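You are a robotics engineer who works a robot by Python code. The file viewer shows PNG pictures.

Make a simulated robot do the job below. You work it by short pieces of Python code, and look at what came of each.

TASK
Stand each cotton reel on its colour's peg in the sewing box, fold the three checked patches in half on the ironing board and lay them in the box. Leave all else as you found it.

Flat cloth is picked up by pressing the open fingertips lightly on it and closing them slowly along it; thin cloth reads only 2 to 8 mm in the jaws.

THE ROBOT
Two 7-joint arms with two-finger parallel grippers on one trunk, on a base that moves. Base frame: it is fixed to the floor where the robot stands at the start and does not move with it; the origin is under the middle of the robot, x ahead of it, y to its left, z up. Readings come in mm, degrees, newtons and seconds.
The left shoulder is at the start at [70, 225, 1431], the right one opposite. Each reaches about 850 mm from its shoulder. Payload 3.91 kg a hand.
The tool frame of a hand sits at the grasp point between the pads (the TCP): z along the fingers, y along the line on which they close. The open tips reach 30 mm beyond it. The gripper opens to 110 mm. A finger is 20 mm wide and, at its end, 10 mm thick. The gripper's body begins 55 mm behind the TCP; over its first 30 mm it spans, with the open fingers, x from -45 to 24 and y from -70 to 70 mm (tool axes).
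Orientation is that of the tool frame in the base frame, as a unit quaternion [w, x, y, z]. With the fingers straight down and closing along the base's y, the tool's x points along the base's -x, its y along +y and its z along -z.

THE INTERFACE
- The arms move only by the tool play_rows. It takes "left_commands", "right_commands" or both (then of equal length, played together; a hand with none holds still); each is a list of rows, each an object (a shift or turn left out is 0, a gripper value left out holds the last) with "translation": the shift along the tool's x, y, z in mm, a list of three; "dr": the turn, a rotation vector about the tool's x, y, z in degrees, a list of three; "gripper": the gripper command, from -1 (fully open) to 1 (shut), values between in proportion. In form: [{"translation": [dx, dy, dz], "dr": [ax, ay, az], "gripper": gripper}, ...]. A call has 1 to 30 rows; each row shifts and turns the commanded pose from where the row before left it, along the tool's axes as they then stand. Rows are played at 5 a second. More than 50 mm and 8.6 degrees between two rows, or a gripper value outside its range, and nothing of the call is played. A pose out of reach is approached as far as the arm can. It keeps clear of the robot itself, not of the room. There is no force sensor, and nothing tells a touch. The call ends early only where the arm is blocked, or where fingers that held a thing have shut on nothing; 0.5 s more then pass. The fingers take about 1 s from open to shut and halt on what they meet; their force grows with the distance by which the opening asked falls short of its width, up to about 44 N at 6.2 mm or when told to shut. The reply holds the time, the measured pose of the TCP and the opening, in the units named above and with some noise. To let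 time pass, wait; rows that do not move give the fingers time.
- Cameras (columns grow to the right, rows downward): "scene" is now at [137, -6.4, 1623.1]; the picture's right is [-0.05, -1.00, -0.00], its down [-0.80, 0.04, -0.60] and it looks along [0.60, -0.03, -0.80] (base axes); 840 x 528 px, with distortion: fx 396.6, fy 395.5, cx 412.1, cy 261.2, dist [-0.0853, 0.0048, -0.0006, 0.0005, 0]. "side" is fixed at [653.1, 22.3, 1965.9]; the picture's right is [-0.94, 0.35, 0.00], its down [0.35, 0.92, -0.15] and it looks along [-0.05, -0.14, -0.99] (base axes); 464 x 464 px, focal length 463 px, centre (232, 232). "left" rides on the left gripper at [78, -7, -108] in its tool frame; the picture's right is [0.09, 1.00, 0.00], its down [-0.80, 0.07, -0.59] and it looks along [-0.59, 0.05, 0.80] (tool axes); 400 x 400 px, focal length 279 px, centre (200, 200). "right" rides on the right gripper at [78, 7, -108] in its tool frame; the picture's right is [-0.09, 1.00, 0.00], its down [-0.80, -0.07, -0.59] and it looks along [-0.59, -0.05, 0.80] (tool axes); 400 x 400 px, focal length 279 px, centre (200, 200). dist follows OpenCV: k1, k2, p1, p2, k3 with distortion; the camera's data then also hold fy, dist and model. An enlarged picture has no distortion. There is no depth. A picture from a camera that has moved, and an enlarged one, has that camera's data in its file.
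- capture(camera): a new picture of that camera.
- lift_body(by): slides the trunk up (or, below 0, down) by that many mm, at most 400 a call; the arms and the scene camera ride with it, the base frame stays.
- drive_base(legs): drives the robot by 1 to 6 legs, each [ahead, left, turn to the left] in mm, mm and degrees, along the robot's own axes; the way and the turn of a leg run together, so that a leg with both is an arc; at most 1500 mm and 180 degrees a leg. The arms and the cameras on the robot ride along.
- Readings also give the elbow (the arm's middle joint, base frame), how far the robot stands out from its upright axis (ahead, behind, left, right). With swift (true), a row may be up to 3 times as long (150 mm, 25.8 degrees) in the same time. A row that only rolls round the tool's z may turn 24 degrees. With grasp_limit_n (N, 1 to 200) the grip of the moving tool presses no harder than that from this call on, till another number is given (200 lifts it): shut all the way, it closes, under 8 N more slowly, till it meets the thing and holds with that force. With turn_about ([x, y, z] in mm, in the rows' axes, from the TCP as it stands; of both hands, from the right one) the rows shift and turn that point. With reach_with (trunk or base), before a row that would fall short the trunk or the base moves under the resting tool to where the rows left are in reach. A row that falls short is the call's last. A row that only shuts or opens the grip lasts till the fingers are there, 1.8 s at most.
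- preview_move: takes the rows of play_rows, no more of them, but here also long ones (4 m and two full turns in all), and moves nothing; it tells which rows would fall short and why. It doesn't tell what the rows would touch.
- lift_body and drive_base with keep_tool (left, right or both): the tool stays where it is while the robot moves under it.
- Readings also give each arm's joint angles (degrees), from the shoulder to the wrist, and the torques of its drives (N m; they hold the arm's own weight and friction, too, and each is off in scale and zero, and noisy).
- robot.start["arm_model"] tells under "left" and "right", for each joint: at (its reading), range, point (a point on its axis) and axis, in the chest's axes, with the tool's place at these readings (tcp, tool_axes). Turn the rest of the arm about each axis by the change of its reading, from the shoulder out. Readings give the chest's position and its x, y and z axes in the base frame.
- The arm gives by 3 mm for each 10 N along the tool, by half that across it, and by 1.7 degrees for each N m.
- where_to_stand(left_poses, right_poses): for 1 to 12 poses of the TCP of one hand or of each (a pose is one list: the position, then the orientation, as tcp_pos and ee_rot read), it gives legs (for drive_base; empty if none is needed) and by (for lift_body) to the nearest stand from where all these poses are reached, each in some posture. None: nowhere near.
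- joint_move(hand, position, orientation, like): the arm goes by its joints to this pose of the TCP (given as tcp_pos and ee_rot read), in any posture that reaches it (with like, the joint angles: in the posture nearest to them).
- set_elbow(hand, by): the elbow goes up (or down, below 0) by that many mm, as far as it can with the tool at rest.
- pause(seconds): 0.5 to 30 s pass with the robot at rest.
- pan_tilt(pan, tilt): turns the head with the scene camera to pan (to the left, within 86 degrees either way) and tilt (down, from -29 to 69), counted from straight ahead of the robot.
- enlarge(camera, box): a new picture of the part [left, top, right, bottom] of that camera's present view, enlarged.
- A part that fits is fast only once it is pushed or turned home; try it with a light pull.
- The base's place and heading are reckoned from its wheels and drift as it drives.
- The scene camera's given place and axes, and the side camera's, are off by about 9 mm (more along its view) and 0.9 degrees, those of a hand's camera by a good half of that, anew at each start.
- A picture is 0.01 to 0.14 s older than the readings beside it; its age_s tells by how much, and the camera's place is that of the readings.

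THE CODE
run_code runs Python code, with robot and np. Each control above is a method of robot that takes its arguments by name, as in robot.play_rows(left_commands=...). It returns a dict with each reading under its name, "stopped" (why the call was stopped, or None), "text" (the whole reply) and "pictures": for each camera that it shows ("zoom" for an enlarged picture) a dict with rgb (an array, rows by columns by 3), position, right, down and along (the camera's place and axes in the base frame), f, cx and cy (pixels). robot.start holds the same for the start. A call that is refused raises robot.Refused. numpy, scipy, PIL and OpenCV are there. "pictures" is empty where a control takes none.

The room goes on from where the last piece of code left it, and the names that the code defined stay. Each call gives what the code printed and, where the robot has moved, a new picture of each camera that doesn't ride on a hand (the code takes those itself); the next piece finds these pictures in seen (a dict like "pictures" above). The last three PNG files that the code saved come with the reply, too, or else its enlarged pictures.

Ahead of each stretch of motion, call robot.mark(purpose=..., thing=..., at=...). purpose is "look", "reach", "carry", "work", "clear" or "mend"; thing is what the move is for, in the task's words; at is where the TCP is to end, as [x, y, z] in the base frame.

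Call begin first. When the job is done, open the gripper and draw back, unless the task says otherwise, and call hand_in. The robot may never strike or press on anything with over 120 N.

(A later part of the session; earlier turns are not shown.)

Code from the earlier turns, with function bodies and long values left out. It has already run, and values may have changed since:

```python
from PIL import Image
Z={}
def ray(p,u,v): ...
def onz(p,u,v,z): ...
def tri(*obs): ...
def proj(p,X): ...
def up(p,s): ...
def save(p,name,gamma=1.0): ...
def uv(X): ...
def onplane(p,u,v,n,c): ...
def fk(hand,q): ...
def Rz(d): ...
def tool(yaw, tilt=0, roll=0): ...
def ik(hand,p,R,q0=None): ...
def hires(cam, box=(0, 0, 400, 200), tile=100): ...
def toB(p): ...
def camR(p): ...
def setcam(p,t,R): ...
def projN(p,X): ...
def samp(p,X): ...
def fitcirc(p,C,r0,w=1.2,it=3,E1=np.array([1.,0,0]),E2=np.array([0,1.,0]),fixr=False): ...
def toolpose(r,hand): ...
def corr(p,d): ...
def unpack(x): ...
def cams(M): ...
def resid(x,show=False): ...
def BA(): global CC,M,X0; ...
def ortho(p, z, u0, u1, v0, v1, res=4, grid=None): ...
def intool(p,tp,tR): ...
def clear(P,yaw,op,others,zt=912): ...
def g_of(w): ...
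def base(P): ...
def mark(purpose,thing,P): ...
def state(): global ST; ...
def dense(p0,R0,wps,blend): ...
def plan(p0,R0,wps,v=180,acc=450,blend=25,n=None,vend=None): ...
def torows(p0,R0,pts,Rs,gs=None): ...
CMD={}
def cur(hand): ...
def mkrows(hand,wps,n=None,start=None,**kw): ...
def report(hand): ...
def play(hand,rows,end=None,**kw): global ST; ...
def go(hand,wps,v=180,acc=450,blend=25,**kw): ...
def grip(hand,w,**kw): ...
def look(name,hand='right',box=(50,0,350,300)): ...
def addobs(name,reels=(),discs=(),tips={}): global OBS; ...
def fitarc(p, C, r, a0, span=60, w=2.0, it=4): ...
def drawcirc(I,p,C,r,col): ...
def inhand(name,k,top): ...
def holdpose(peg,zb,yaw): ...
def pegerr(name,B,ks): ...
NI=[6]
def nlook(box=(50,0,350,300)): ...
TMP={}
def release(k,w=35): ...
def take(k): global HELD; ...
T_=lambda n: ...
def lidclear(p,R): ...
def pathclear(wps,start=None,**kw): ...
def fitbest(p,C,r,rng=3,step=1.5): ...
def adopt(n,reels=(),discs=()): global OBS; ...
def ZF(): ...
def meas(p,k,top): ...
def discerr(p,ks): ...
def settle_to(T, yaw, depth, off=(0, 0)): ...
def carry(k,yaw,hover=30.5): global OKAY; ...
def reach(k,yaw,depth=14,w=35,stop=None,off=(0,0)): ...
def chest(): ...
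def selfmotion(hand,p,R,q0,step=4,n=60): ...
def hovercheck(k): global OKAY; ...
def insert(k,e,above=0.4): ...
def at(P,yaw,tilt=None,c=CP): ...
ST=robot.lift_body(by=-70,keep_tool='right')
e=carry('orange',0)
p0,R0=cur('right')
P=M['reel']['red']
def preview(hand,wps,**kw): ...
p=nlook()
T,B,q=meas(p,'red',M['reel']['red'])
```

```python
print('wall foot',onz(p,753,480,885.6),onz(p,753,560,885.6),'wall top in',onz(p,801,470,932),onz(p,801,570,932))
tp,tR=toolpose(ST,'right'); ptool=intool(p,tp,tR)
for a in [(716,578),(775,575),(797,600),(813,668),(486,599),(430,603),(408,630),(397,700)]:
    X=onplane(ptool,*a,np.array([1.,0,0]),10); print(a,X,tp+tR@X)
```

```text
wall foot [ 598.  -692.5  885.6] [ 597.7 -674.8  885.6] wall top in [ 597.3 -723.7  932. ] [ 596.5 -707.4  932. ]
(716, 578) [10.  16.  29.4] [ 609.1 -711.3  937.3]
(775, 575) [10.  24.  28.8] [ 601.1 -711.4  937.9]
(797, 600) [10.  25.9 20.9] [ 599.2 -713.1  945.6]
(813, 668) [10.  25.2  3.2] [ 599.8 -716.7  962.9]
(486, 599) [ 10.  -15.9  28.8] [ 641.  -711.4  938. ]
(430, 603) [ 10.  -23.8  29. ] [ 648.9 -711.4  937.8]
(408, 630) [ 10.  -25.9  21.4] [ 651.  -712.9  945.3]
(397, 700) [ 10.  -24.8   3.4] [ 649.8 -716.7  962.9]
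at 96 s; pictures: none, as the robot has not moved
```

```python
settle_to(T,90,7.2,off=(0.6,0)); take('red'); e=carry('red',0); print(OKAY)
```

```text
step [  0.7   0.4 -18. ]
right t=96.8 pos [ 625.8 -707.   950.6] w 30.8 stopped None err [-0.2  0.3  0.1] [0.04, -0.03, 0.04] q [60.4, 84.7, -86.6, 79.9, -64.6, 13.7, -4.8]
right t=97.9 pos [ 626.3 -707.4  950.7] w 26.2 stopped None err [ 0.2 -0.1  0.2] [0.15, 0.2, 0.06] q [60.5, 84.5, -86.6, 79.4, -65.0, 13.9, -5.0]
  red top [ 626.4 -702.3  927.9] r 11.86 1.0 bottom [ 625.4 -703.   885.9] 0.49 lean [-1.  -0.7]
  held [-0.2 -0.3 23.3]
  lid 30.3
right t=101.8 pos [ 849.1 -515.1  981.7] w 26.2 stopped None err [-0.1  0.2  0.5] [-0.22, -0.24, -0.0] q [70.8, 49.8, -81.7, 72.0, -68.1, -14.0, 107.8]
  red top [ 853.9 -515.2  958.9] r 11.85 1.0 bottom [ 853.9 -515.4  916.9] 1.0 lean [-0.  -0.1]
  discs [[0.2, -0.3], [0.3, -0.4], [0.2, -0.5]]
  to go [  0.6  -0.6 -31. ] slip [ 0.3  0.2 -0.1]
True
at 102 s; pictures: scene, side, t38.png, t39.png
```

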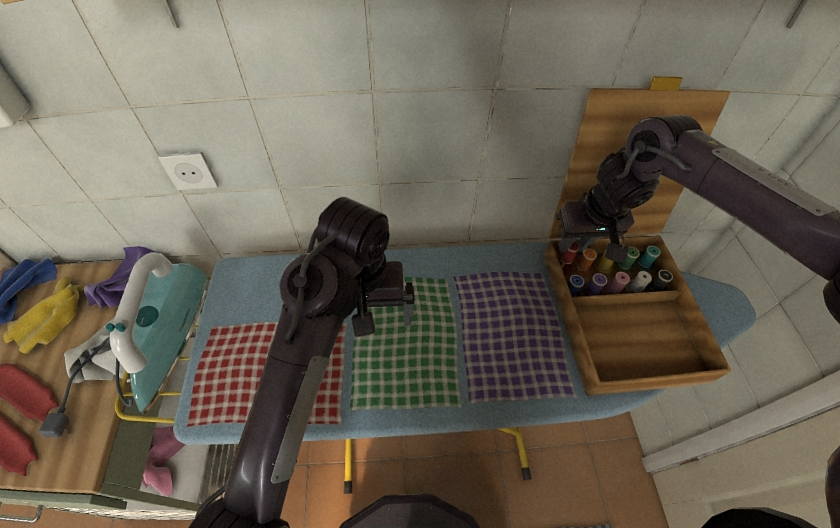

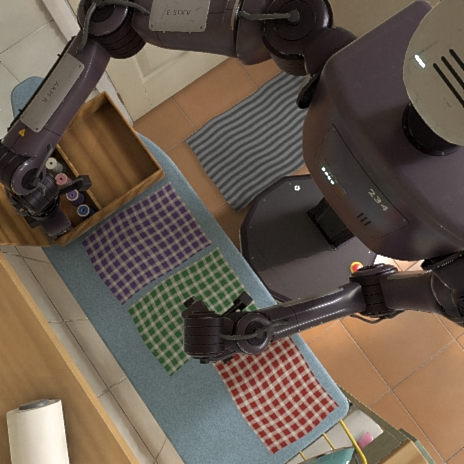

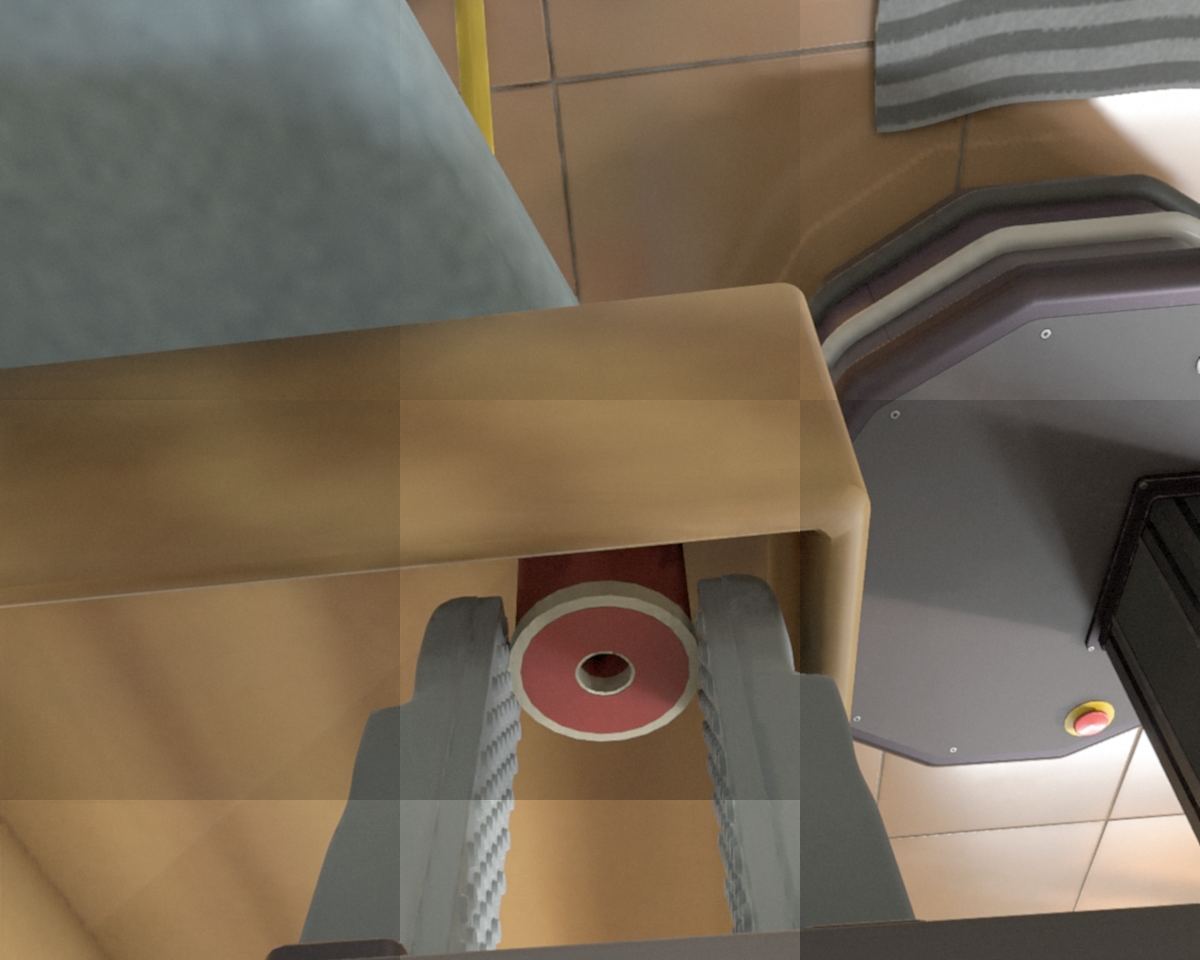

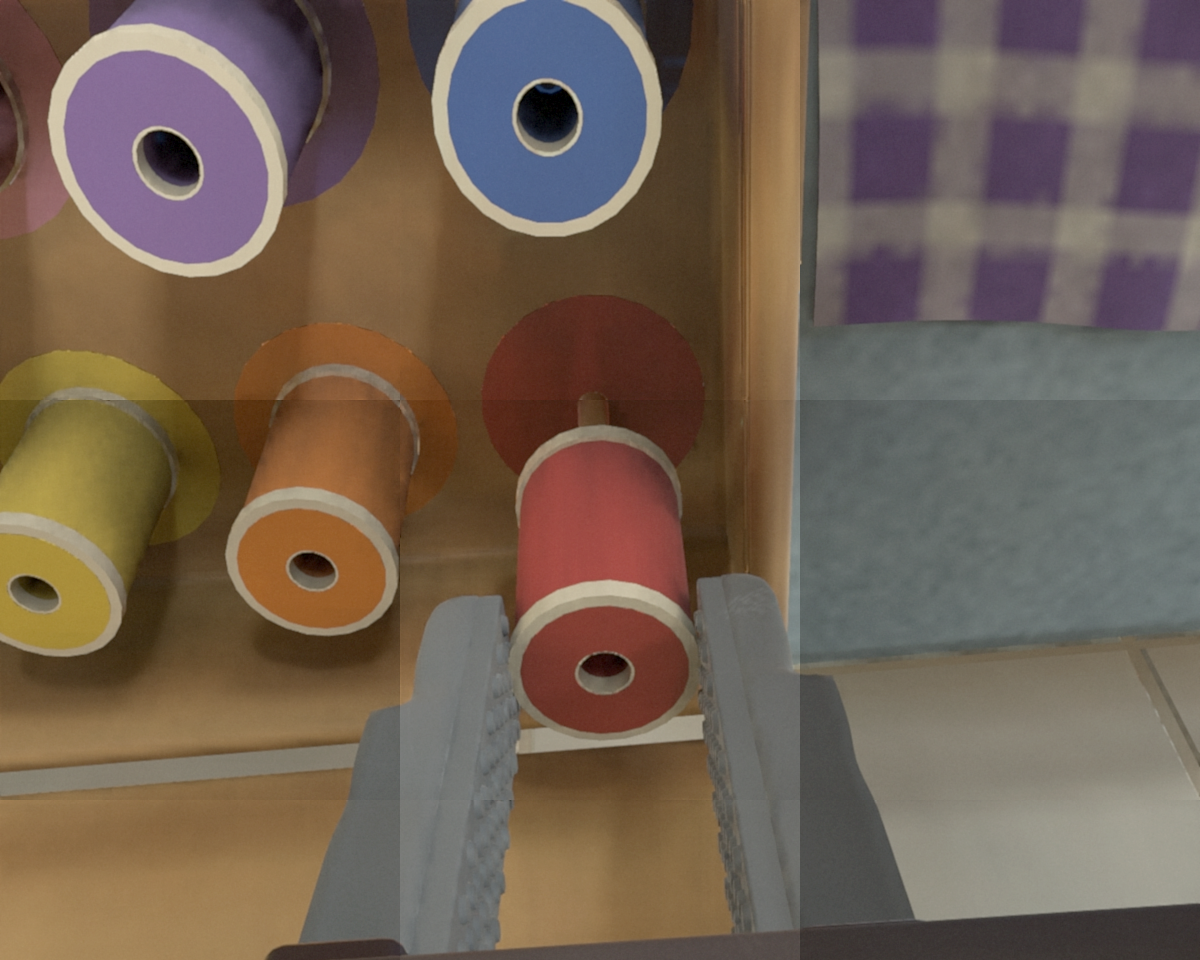

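```python
tp,tR=toolpose(ST,'right'); low=(tp+tR@np.array([10,0,30]))[2]; dz=ZF()+47-low; print(low,dz)
insert('red',e,above=dz-e[2])
release('red',30.5)
p=nlook(); T,B,q=meas(p,'red',M['disc']['red']+[0,0,42]); print(T-M['disc']['red'])
def side(box,s=2): return corr(up(toB(robot.enlarge(camera='side',box=box)['pictures']['zoom']),s),M['cam']['side'])
def scene(box,s=1.5): return corr(up(toB(robot.enlarge(camera='scene',box=box)['pictures']['zoom']),s),M['cam']['scene1'])
sd3=corr(toB(Z['sd3']),M['cam']['side']); sc2=corr(toB(Z['sc2']),M['cam']['scene0']); sc3=corr(toB(Z['sc3']),M['cam']['scene0'])
for k,c,a,b in [('pur BR',sc2,(787,84),(65,283)),('pur BL',sc2,(383,170),(226,534)),('pur FR',sc2,(1056,533),(414,51)),('pur FL',sc2,(597,651),(578,294)),
 ('gr BR',sc2,(355,183),(245,552)),('gr FR',sc2,(566,670),(602,308)),('red BL',sc3,(488,346),(818,1122)),('red FL',sc3,(505,653),(1077,932))]:
    X,e_=tri((c,*a),(sd3,*b)); print(k,X,np.array(e_))
print('box foot FL',tri((T_('t19'),330,260),(T_('t20'),309,294),(CC['sc4'],604,1003),(T_('t24'),1075,295)))
print('pur FR',tri((T_('t19'),275,141),(T_('t20'),251,168),(CC['sc4'],537,1015)))
print('pur BR',tri((T_('t39'),813,326),(CC['sc4'],327,210)))
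Image.fromarray(ortho(sd3,880,540,940,-500,220,2,20)).save('o1.png')
```

```text
950.2619645048957 -17.355784243439984
right t=102.7 pos [ 850.5 -515.9  963.6] w 26.2 stopped None err [ 0.6  0.1 -0.2] [-0.22, -0.13, 0.11] q [69.1, 48.7, -82.1, 69.9, -65.7, -14.0, 106.3]
  red top [ 855.1 -515.9  940.8] r 11.84 1.0 bottom [ 855.1 -516.   898.8] 1.0 lean [-0.  -0.1]
  off peg [ 0.9 -0.3 12.9] slip [ 0.4  0.3 -0.1]
right t=103.5 pos [ 849.9 -517.   963.5] w 30.0 stopped None err [ 0.  -1.  -0.3] [-0.21, -0.13, -0.0] q [69.1, 48.8, -82.1, 69.9, -65.8, -14.0, 106.3]
  red top [ 854.3 -515.9  927.9] r 11.77 1.0 bottom [ 854.6 -515.9  885.9] 0.95 lean [ 0.3 -0. ]
[ 0.1 -0.3 42. ]
pur BR [ 843.7 -473.3  881. ] [0.6 0.6]
pur BL [ 846.3 -290.6  880.6] [0.1 0.1]
pur FR [ 589.9 -472.4  877.6] [0.6 0.6]
pur FL [ 593.4 -289.5  874.2] [0.3 0.3]
gr BR [ 842.7 -276.2  880.6] [0.8 0.8]
gr FR [ 586.4 -274.   878.4] [0.8 0.8]
red BL [751.9 176.8 881.4] [0.4 0.4]
red FL [570.  179.7 878.1] [0.9 0.9]
box foot FL (array([ 590.9, -491.1,  878.8]), [0.29116648222016417, 0.6321265432802166, 0.7052790453913989, 0.20776613478302602])
pur FR (array([ 588.3, -472.5,  880.7]), [0.43100917223597285, 0.07336712229769646, 0.5017490400944116])
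pur BR (array([ 845.6, -475.6,  880.4]), [0.18426443593616285, 0.1842644359364519])
at 104 s; pictures: scene, side, t40.png, t41.png, o1.png
```

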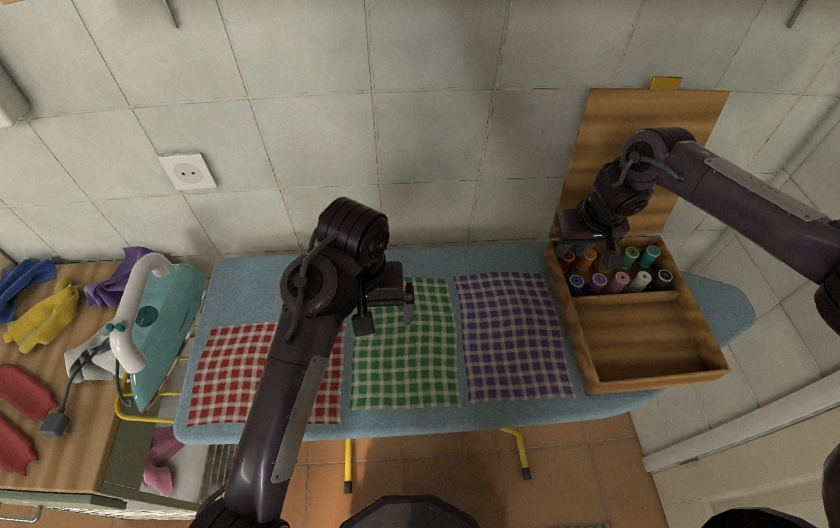

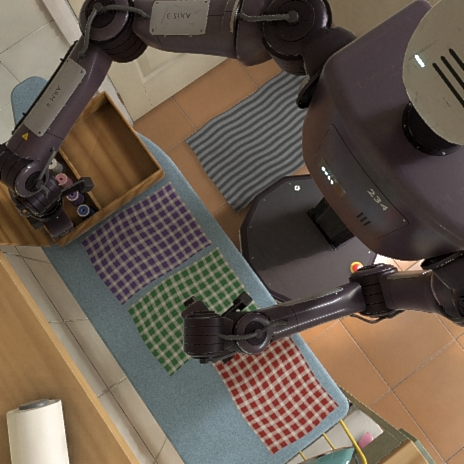

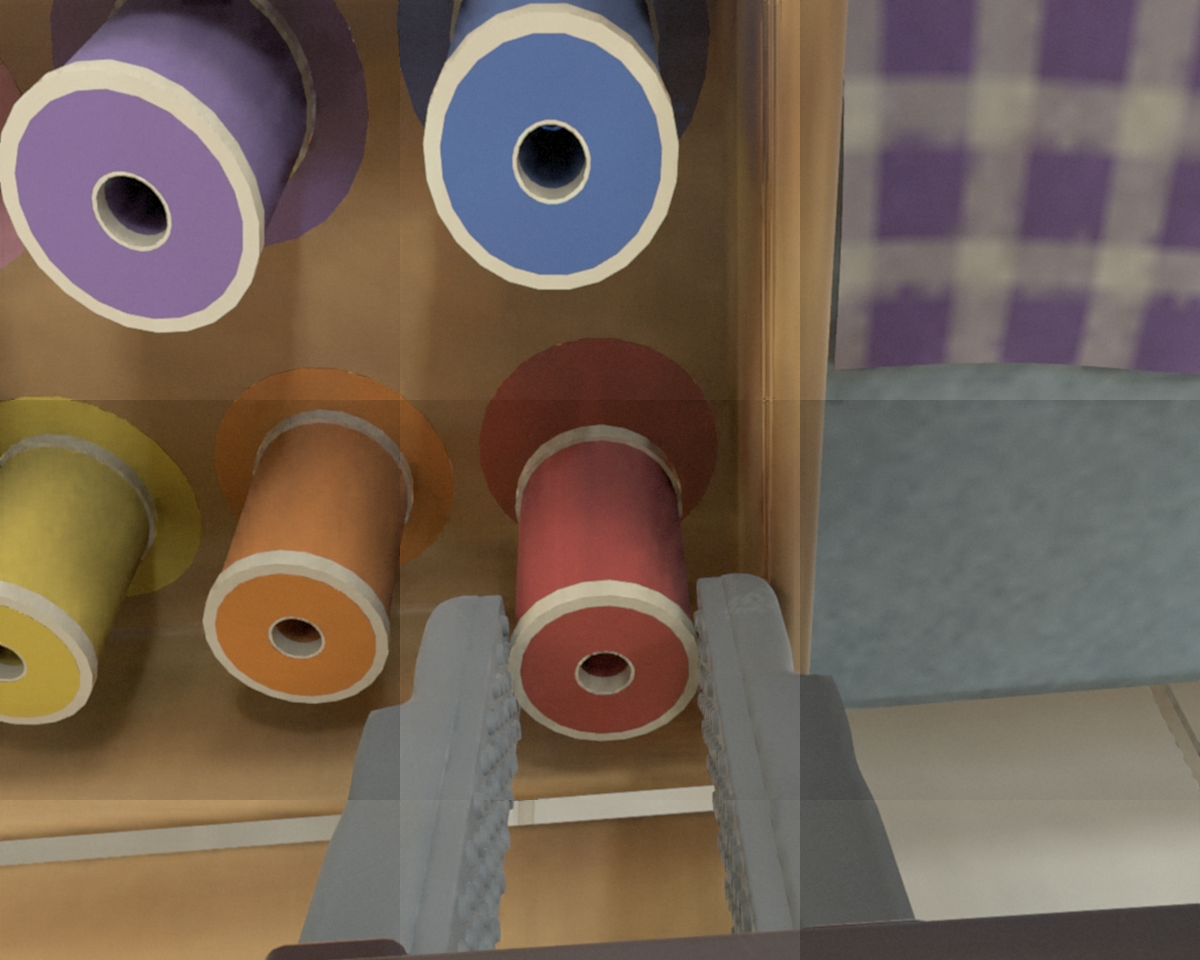

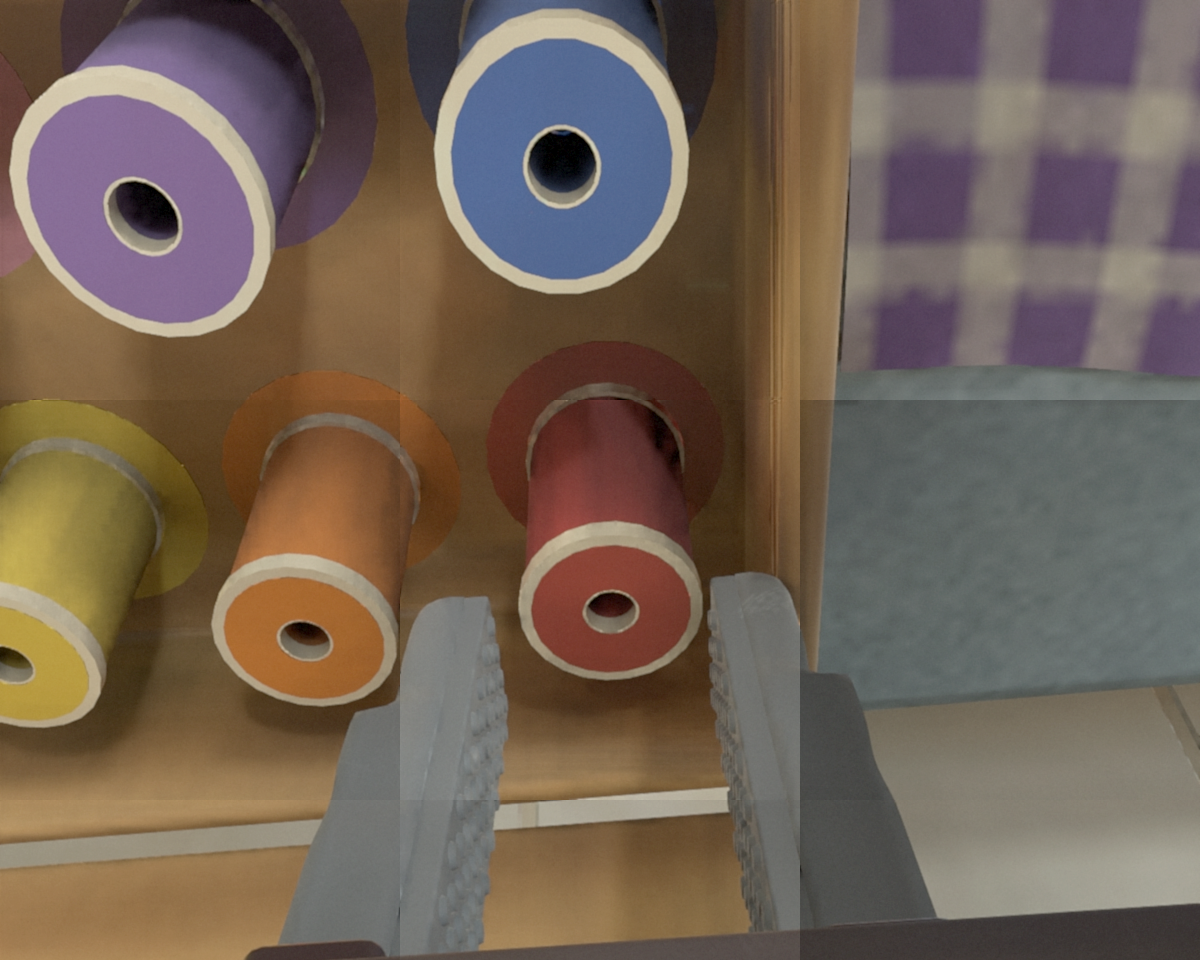

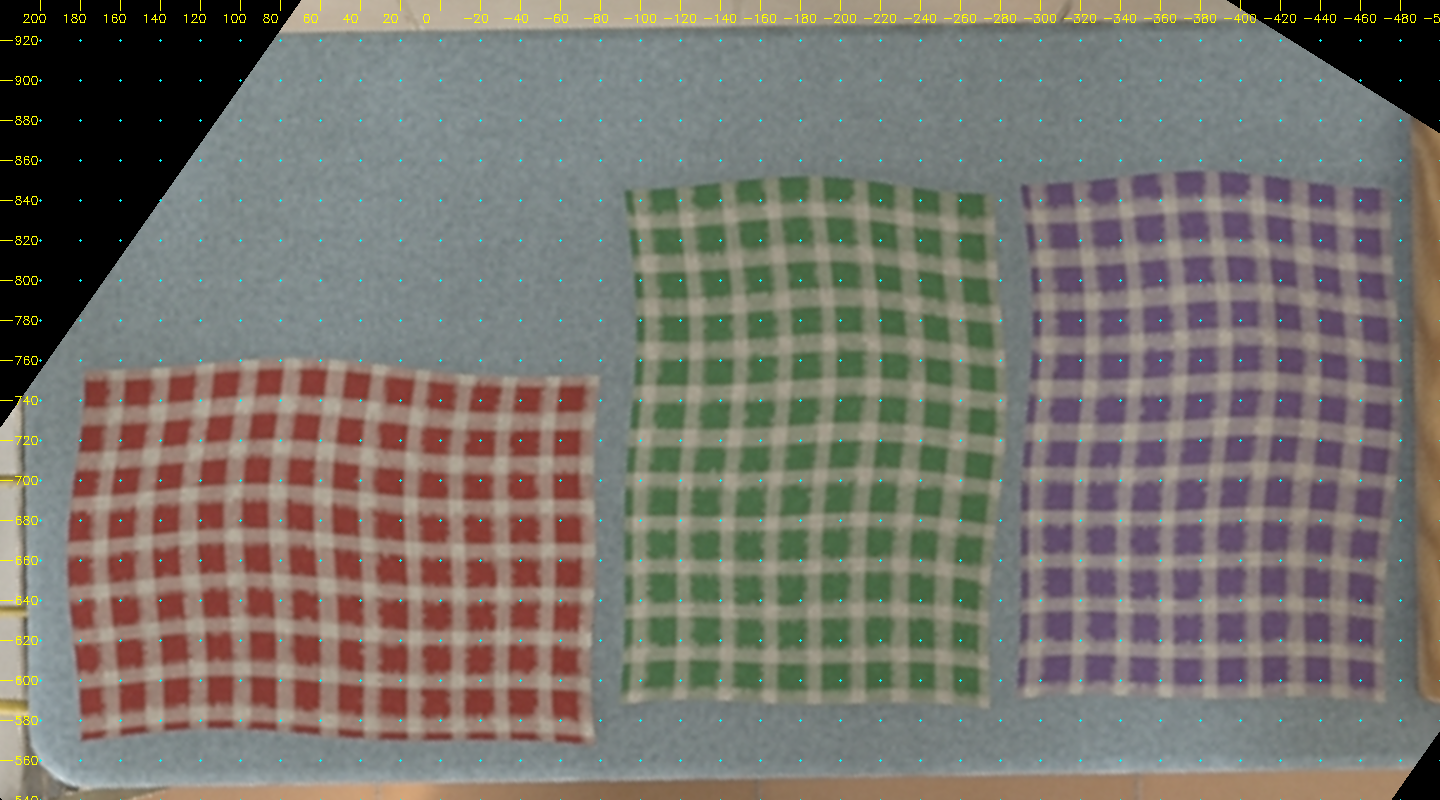

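```python
TIP=np.array([0,0,30.])
def tip(P,yaw,tilt=0,roll=0):
    R=tool(yaw,tilt,roll); return np.array(P,float)-R@TIP,R
def hull(p,R):
    pts=[(x,y,z) for x in(-45,24) for y in(-70,0,70) for z in(-55,-85)]+[(60*np.cos(a),60*np.sin(a),z) for a in np.linspace(0,6.28,12) for z in(-110,-240)]+[(100,25,-110),(100,-25,-110)]
    return p+np.array(pts)@R.T
def lidclear(p,R):
    X=hull(p,R); du=893+0.176*(X[:,2]-936)-X[:,0]; dv=X[:,1]+485
    return float(min(np.maximum(du,dv).min(),(935-X[:,0]).min()))
p0,R0=cur('right')
wps=[(p0+[-5,0,22],R0),(*tip([815,-450,960],30,8),30.5),(*tip([820,-383,935],90),45),tip([820,-383,895],90)]
print(pathclear(wps)); assert pathclear(wps)>10 and preview('right',wps)
mark('reach','purple checked patch',tip([820,-383,879],90)[0])
go('right',wps)
def hand(h='right',box=(0,0,400,300),name=None):
    NI[0]+=1; n='t%d'%NI[0]; H=hires(h,box); H['rgb']=H['rgb'][:960]; TMP[n]=toB(H); save(H,(name or n)+'.png',0.8); return corr(TMP[n],M['cam']['right']) if h=='right' else TMP[n]
p=hand()
```

```text
25.0
  preview: every row is in reach
right t=107.2 pos [ 821.1 -382.4  925.6] w 45.2 stopped None err [1.1 0.6 0.6] [0.09, 0.07, -0.21] q [75.7, 29.1, -98.9, 63.7, -70.1, -4.3, 34.9]
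at 107 s; pictures: scene, side, t42.png
```

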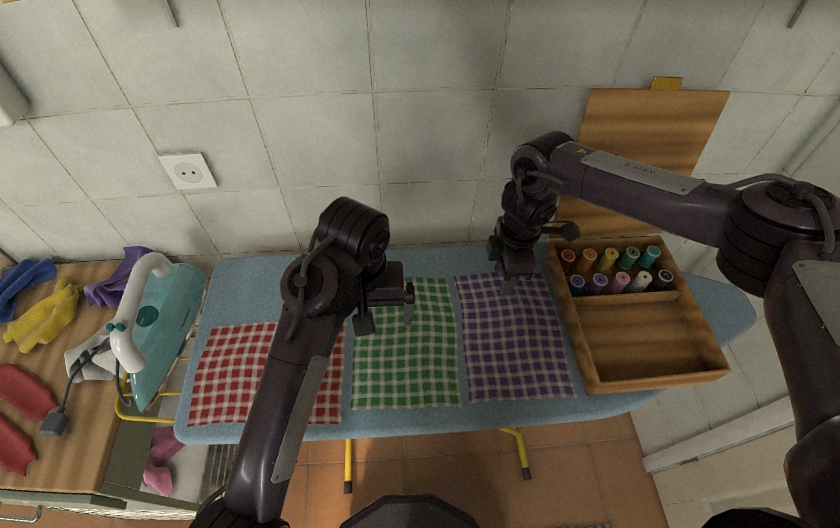

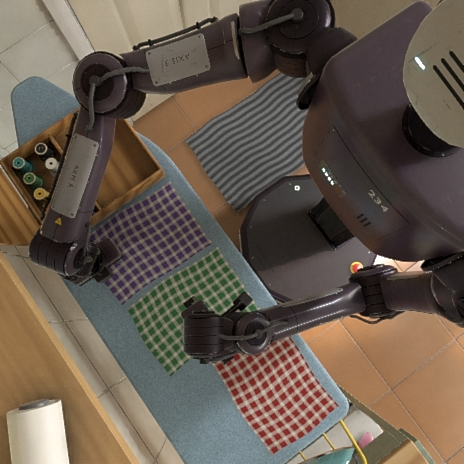

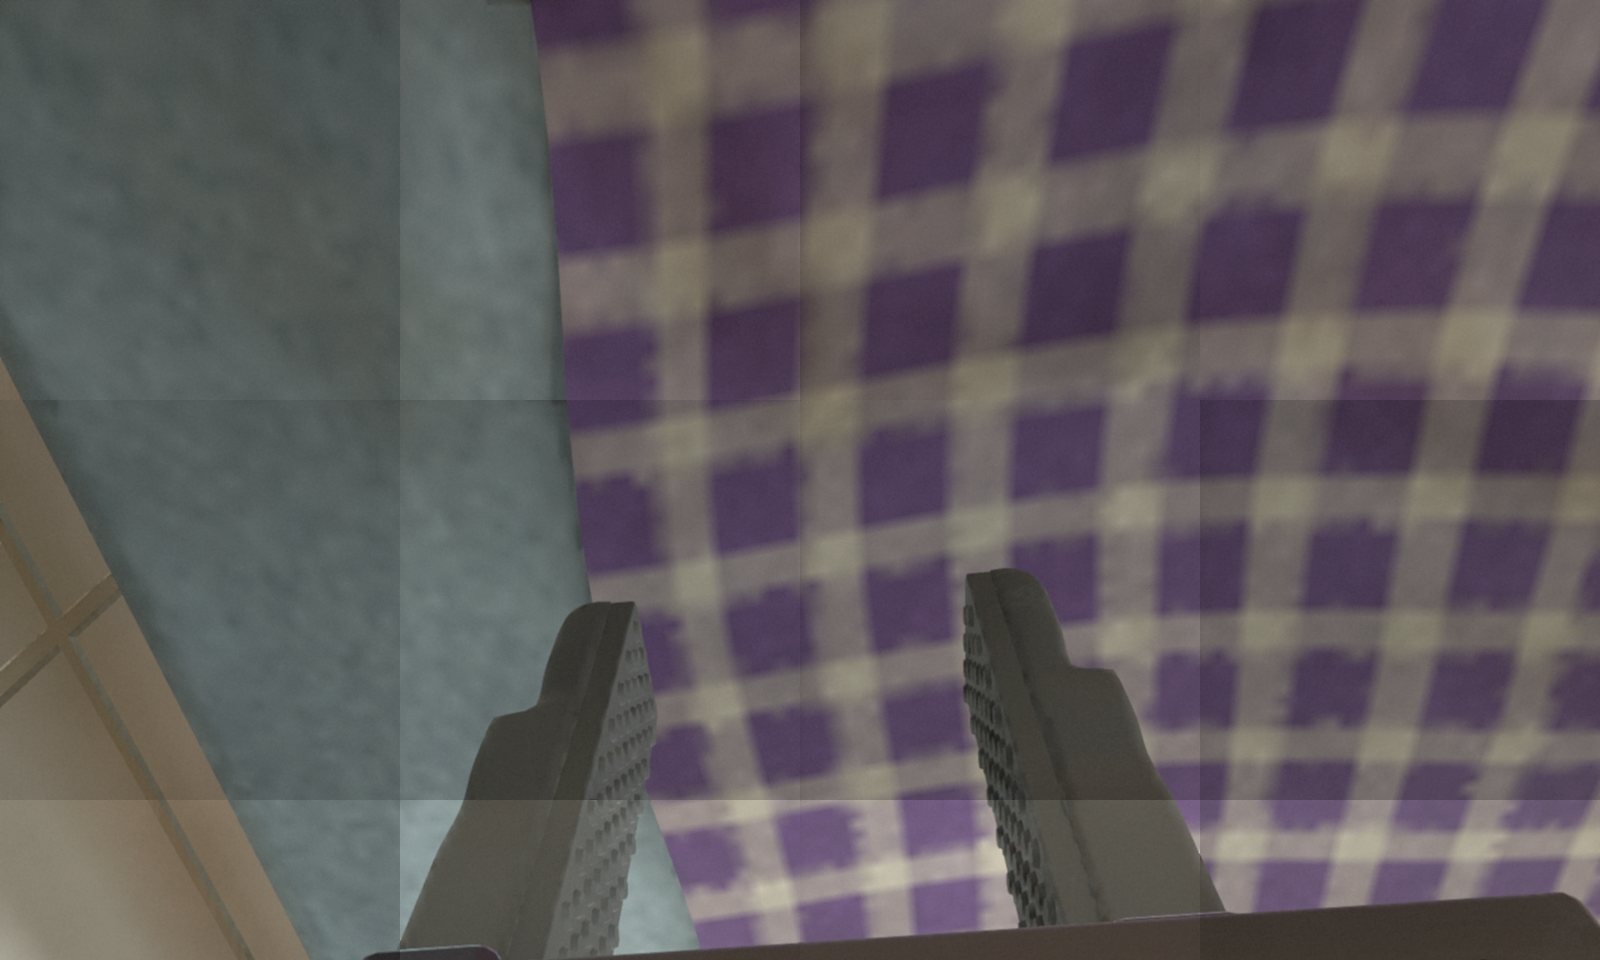

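```python
print(onz(p,590,590,880.5),onz(p,565,350,880.5))
go('right',[tip([821,-383,877.3],90)],v=35)
print(ST['right_joint torques'])
def pinch(h,w0,step=6,lim=25):
    ws=list(np.arange(w0-step,8,-step))+[0]
    play(h,[{'gripper':g_of(w)} for w in ws],grasp_limit_n=lim)
pinch('right',45)
p=hand()
save(scene([440,240,600,410],1.5),'sc.png',0.8)
```

```text
[ 853.9 -387.3  880.5] [ 850.  -422.5  880.5]
right t=108.1 pos [ 821.7 -382.3  910.6] w 44.8 stopped None err [0.7 0.7 3.3] [0.07, -0.09, -0.21] q [74.2, 27.7, -99.4, 60.9, -68.3, -4.4, 33.6]
[15.36, -0.68, 4.65, 0.53, 0.52, 0.14, -0.09]
right t=111.5 pos [ 823.5 -381.9  910.7] w 1.9 stopped None err [2.5 1.1 3.4] [0.21, -0.27, -0.05] q [74.2, 27.9, -99.3, 61.1, -68.2, -4.5, 33.4]
at 112 s; pictures: scene, side, t43.png, sc.png
```

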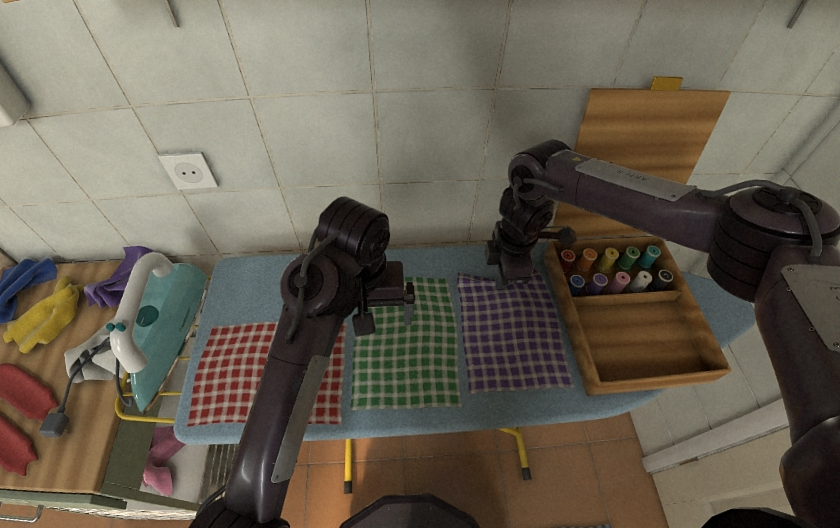

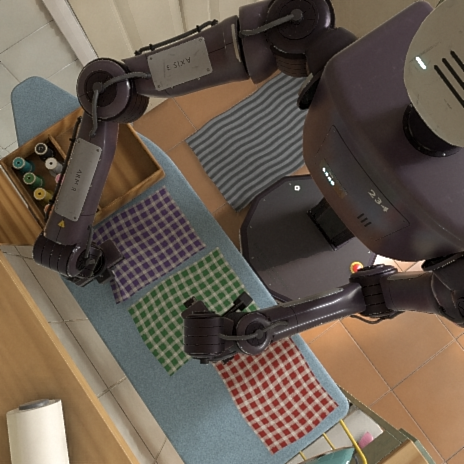

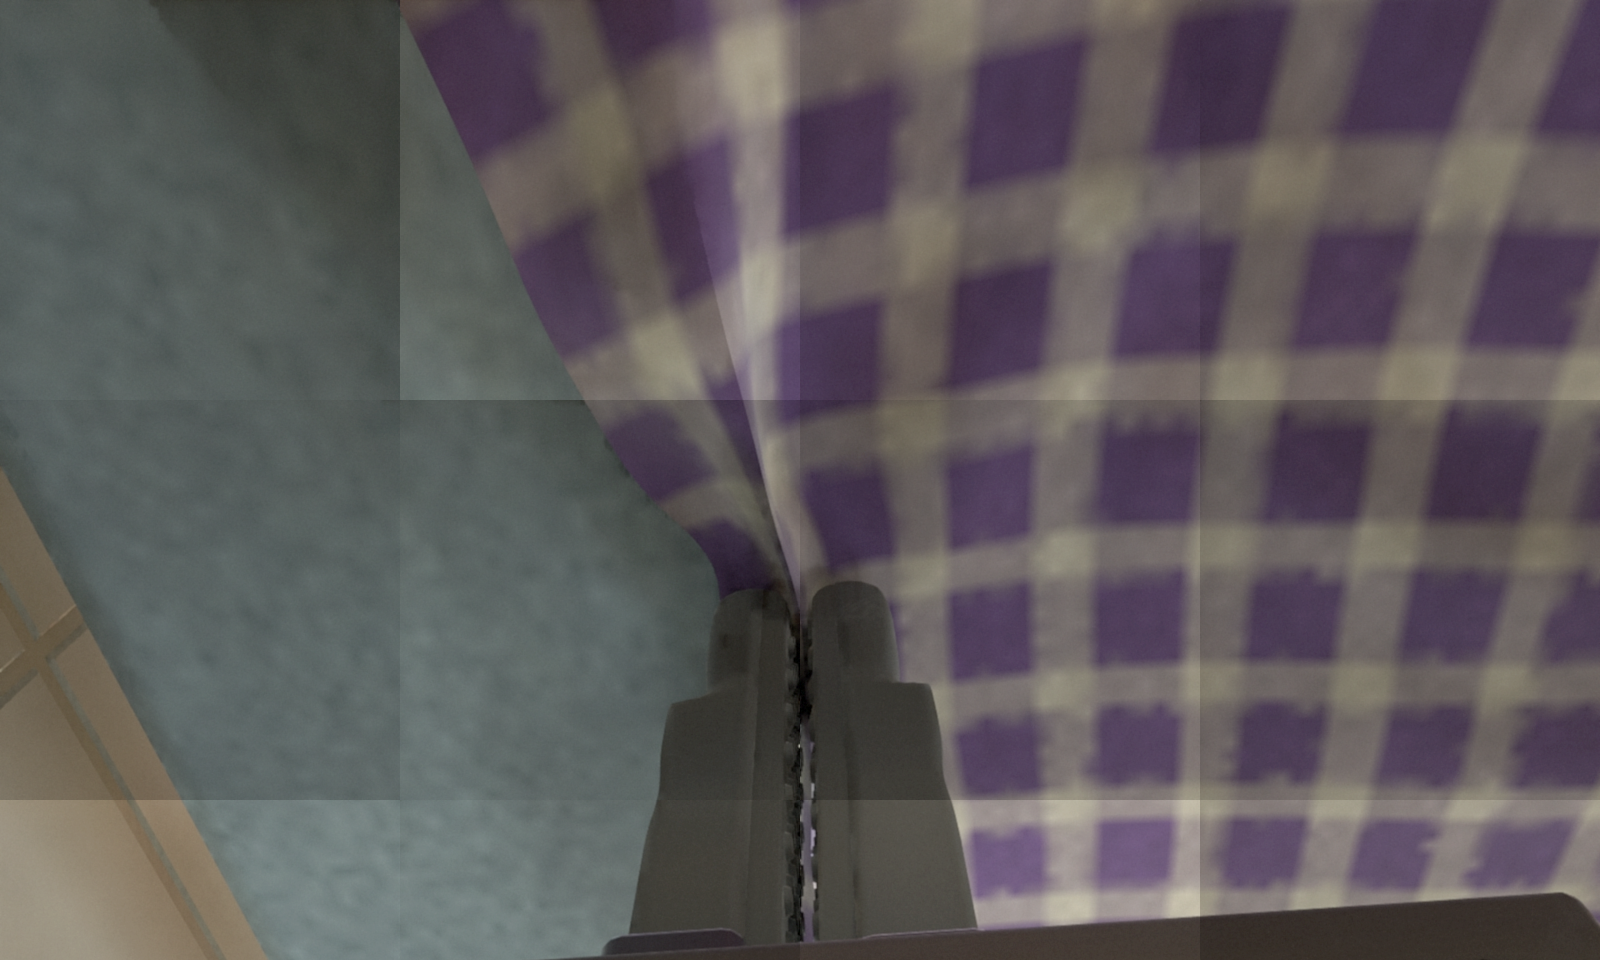

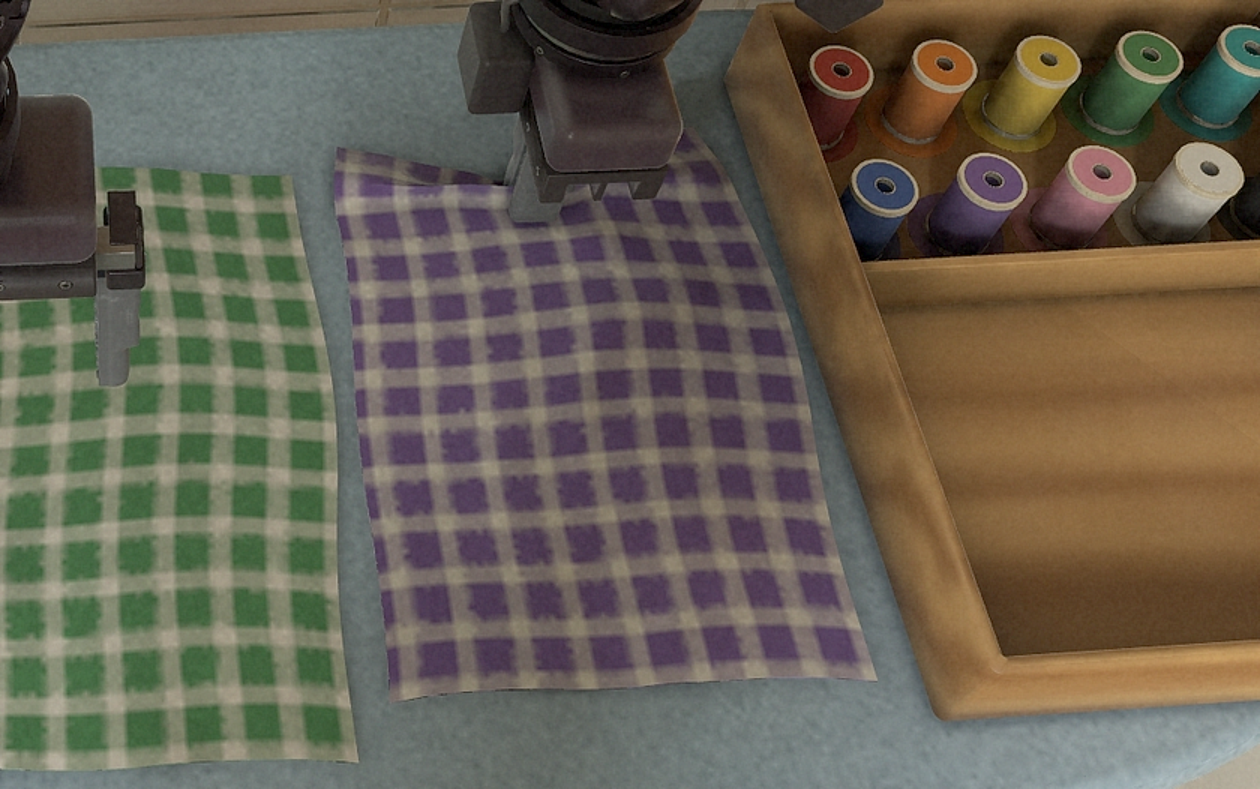

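```python
sc=scene([440,240,600,410],1.5)
print('near edge',onz(sc,392,701,880),onz(sc,640,686,880),onz(sc,877,681,880))
full=[tip([818,-383,905],90,0,-4),tip([790,-383,945],90,0,-12),tip([735,-383,955],90,0,-22),tip([690,-383,930],90,0,-31),tip([669,-383,895],90,0,-35)]
assert preview('right',full)
mark('work','purple checked patch',full[-1][0])
go('right',full[:3],v=90,blend=25)
def views(sb,db,h='right'):
    global SC,SD,HP
    HP=hand(h,name='hp'); SC=scene(sb,1.5); SD=side(db,2); save(SC,'sc.png',0.8); save(SD,'sd.png',0.8)
views([440,240,600,410],[70,170,220,320])
```

```text
near edge [ 607.1 -289.9  880. ] [ 608.  -383.1  880. ] [ 605.5 -472.   880. ]
  preview: every row is in reach
right t=114.3 pos [ 723.9 -383.1  982.6] w 2.3 stopped None err [ 0.1 -0.1 -0.2] [-0.01, 0.05, -0.02] q [75.4, 56.1, -98.8, 114.4, -59.6, -33.8, 50.4]
at 115 s; pictures: scene, side, hp.png, sc.png, sd.png
```

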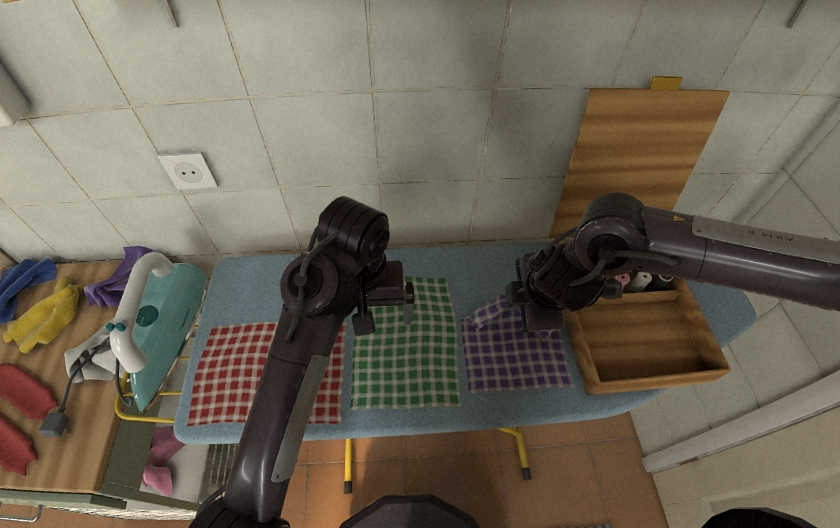

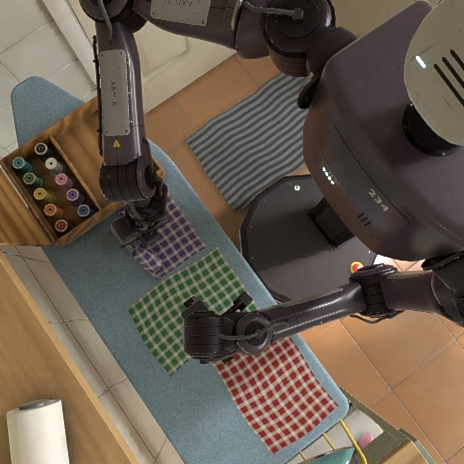

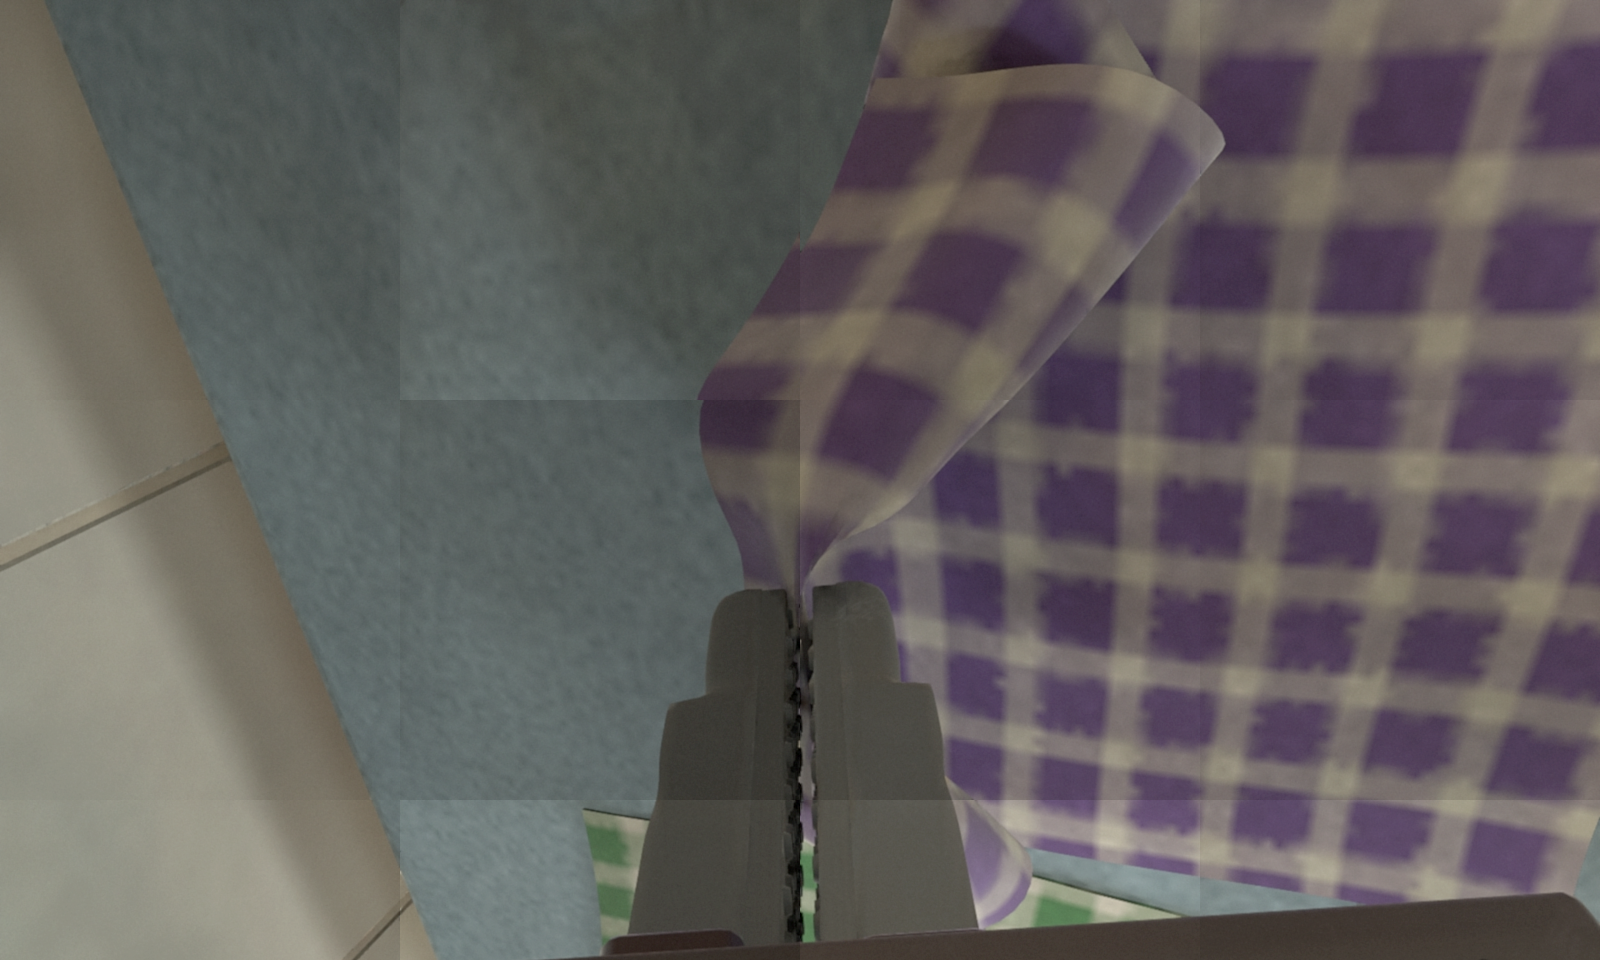

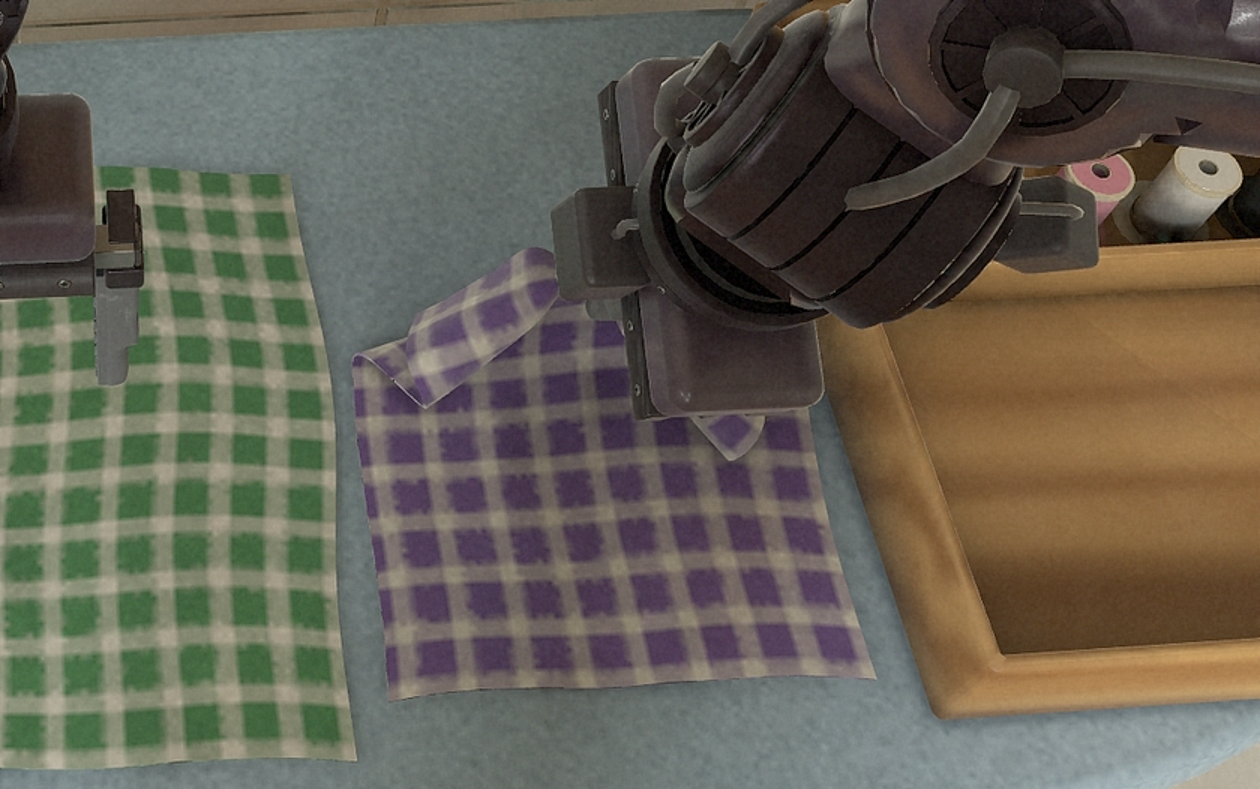

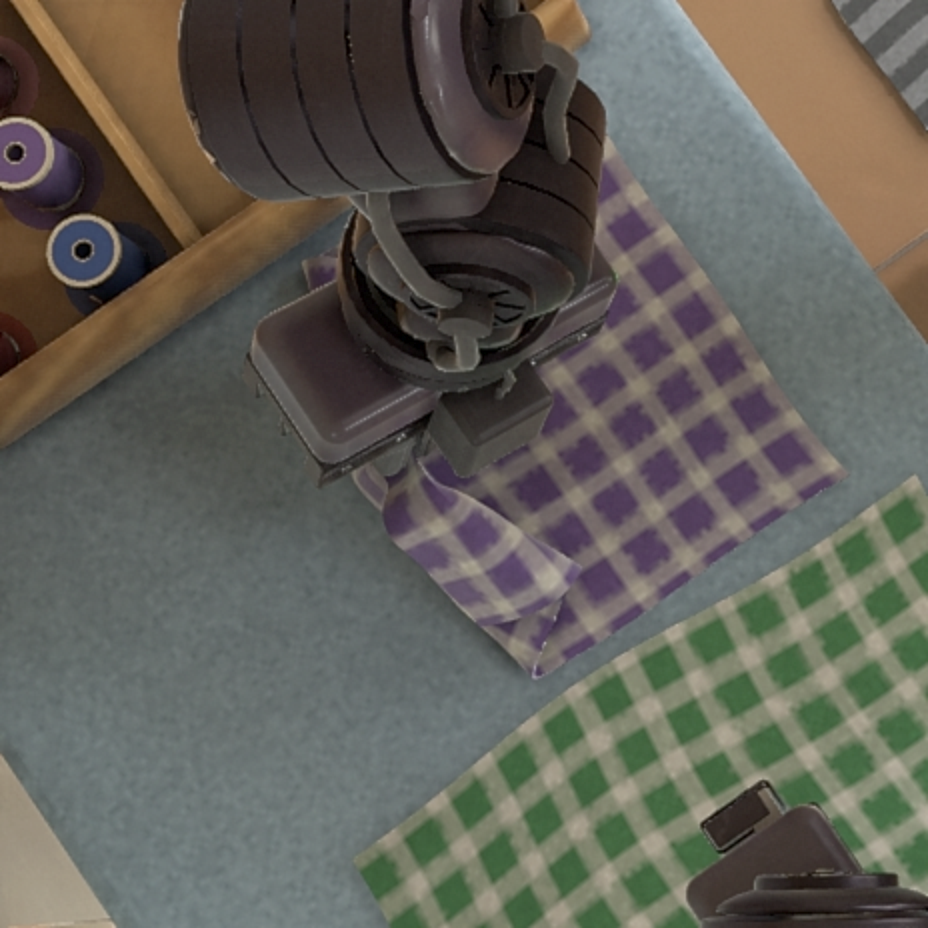

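```python
wps=[tip([688,-383,935],90,0,-31),tip([657,-383,897],90,0,-35)]
assert preview('right',wps)
go('right',wps,v=90,blend=25)
views([440,270,600,440],[70,170,220,320])
```

```text
preview: every row is in reach
right t=117.1 pos [ 640.1 -383.4  921.6] w 2.3 stopped None err [ 0.3 -0.4  0. ] [-0.08, 0.21, 0.22] q [64.7, 64.9, -120.7, 124.8, -2.5, -56.3, 14.3]
at 117 s; pictures: scene, side, hp.png, sc.png, sd.png
```

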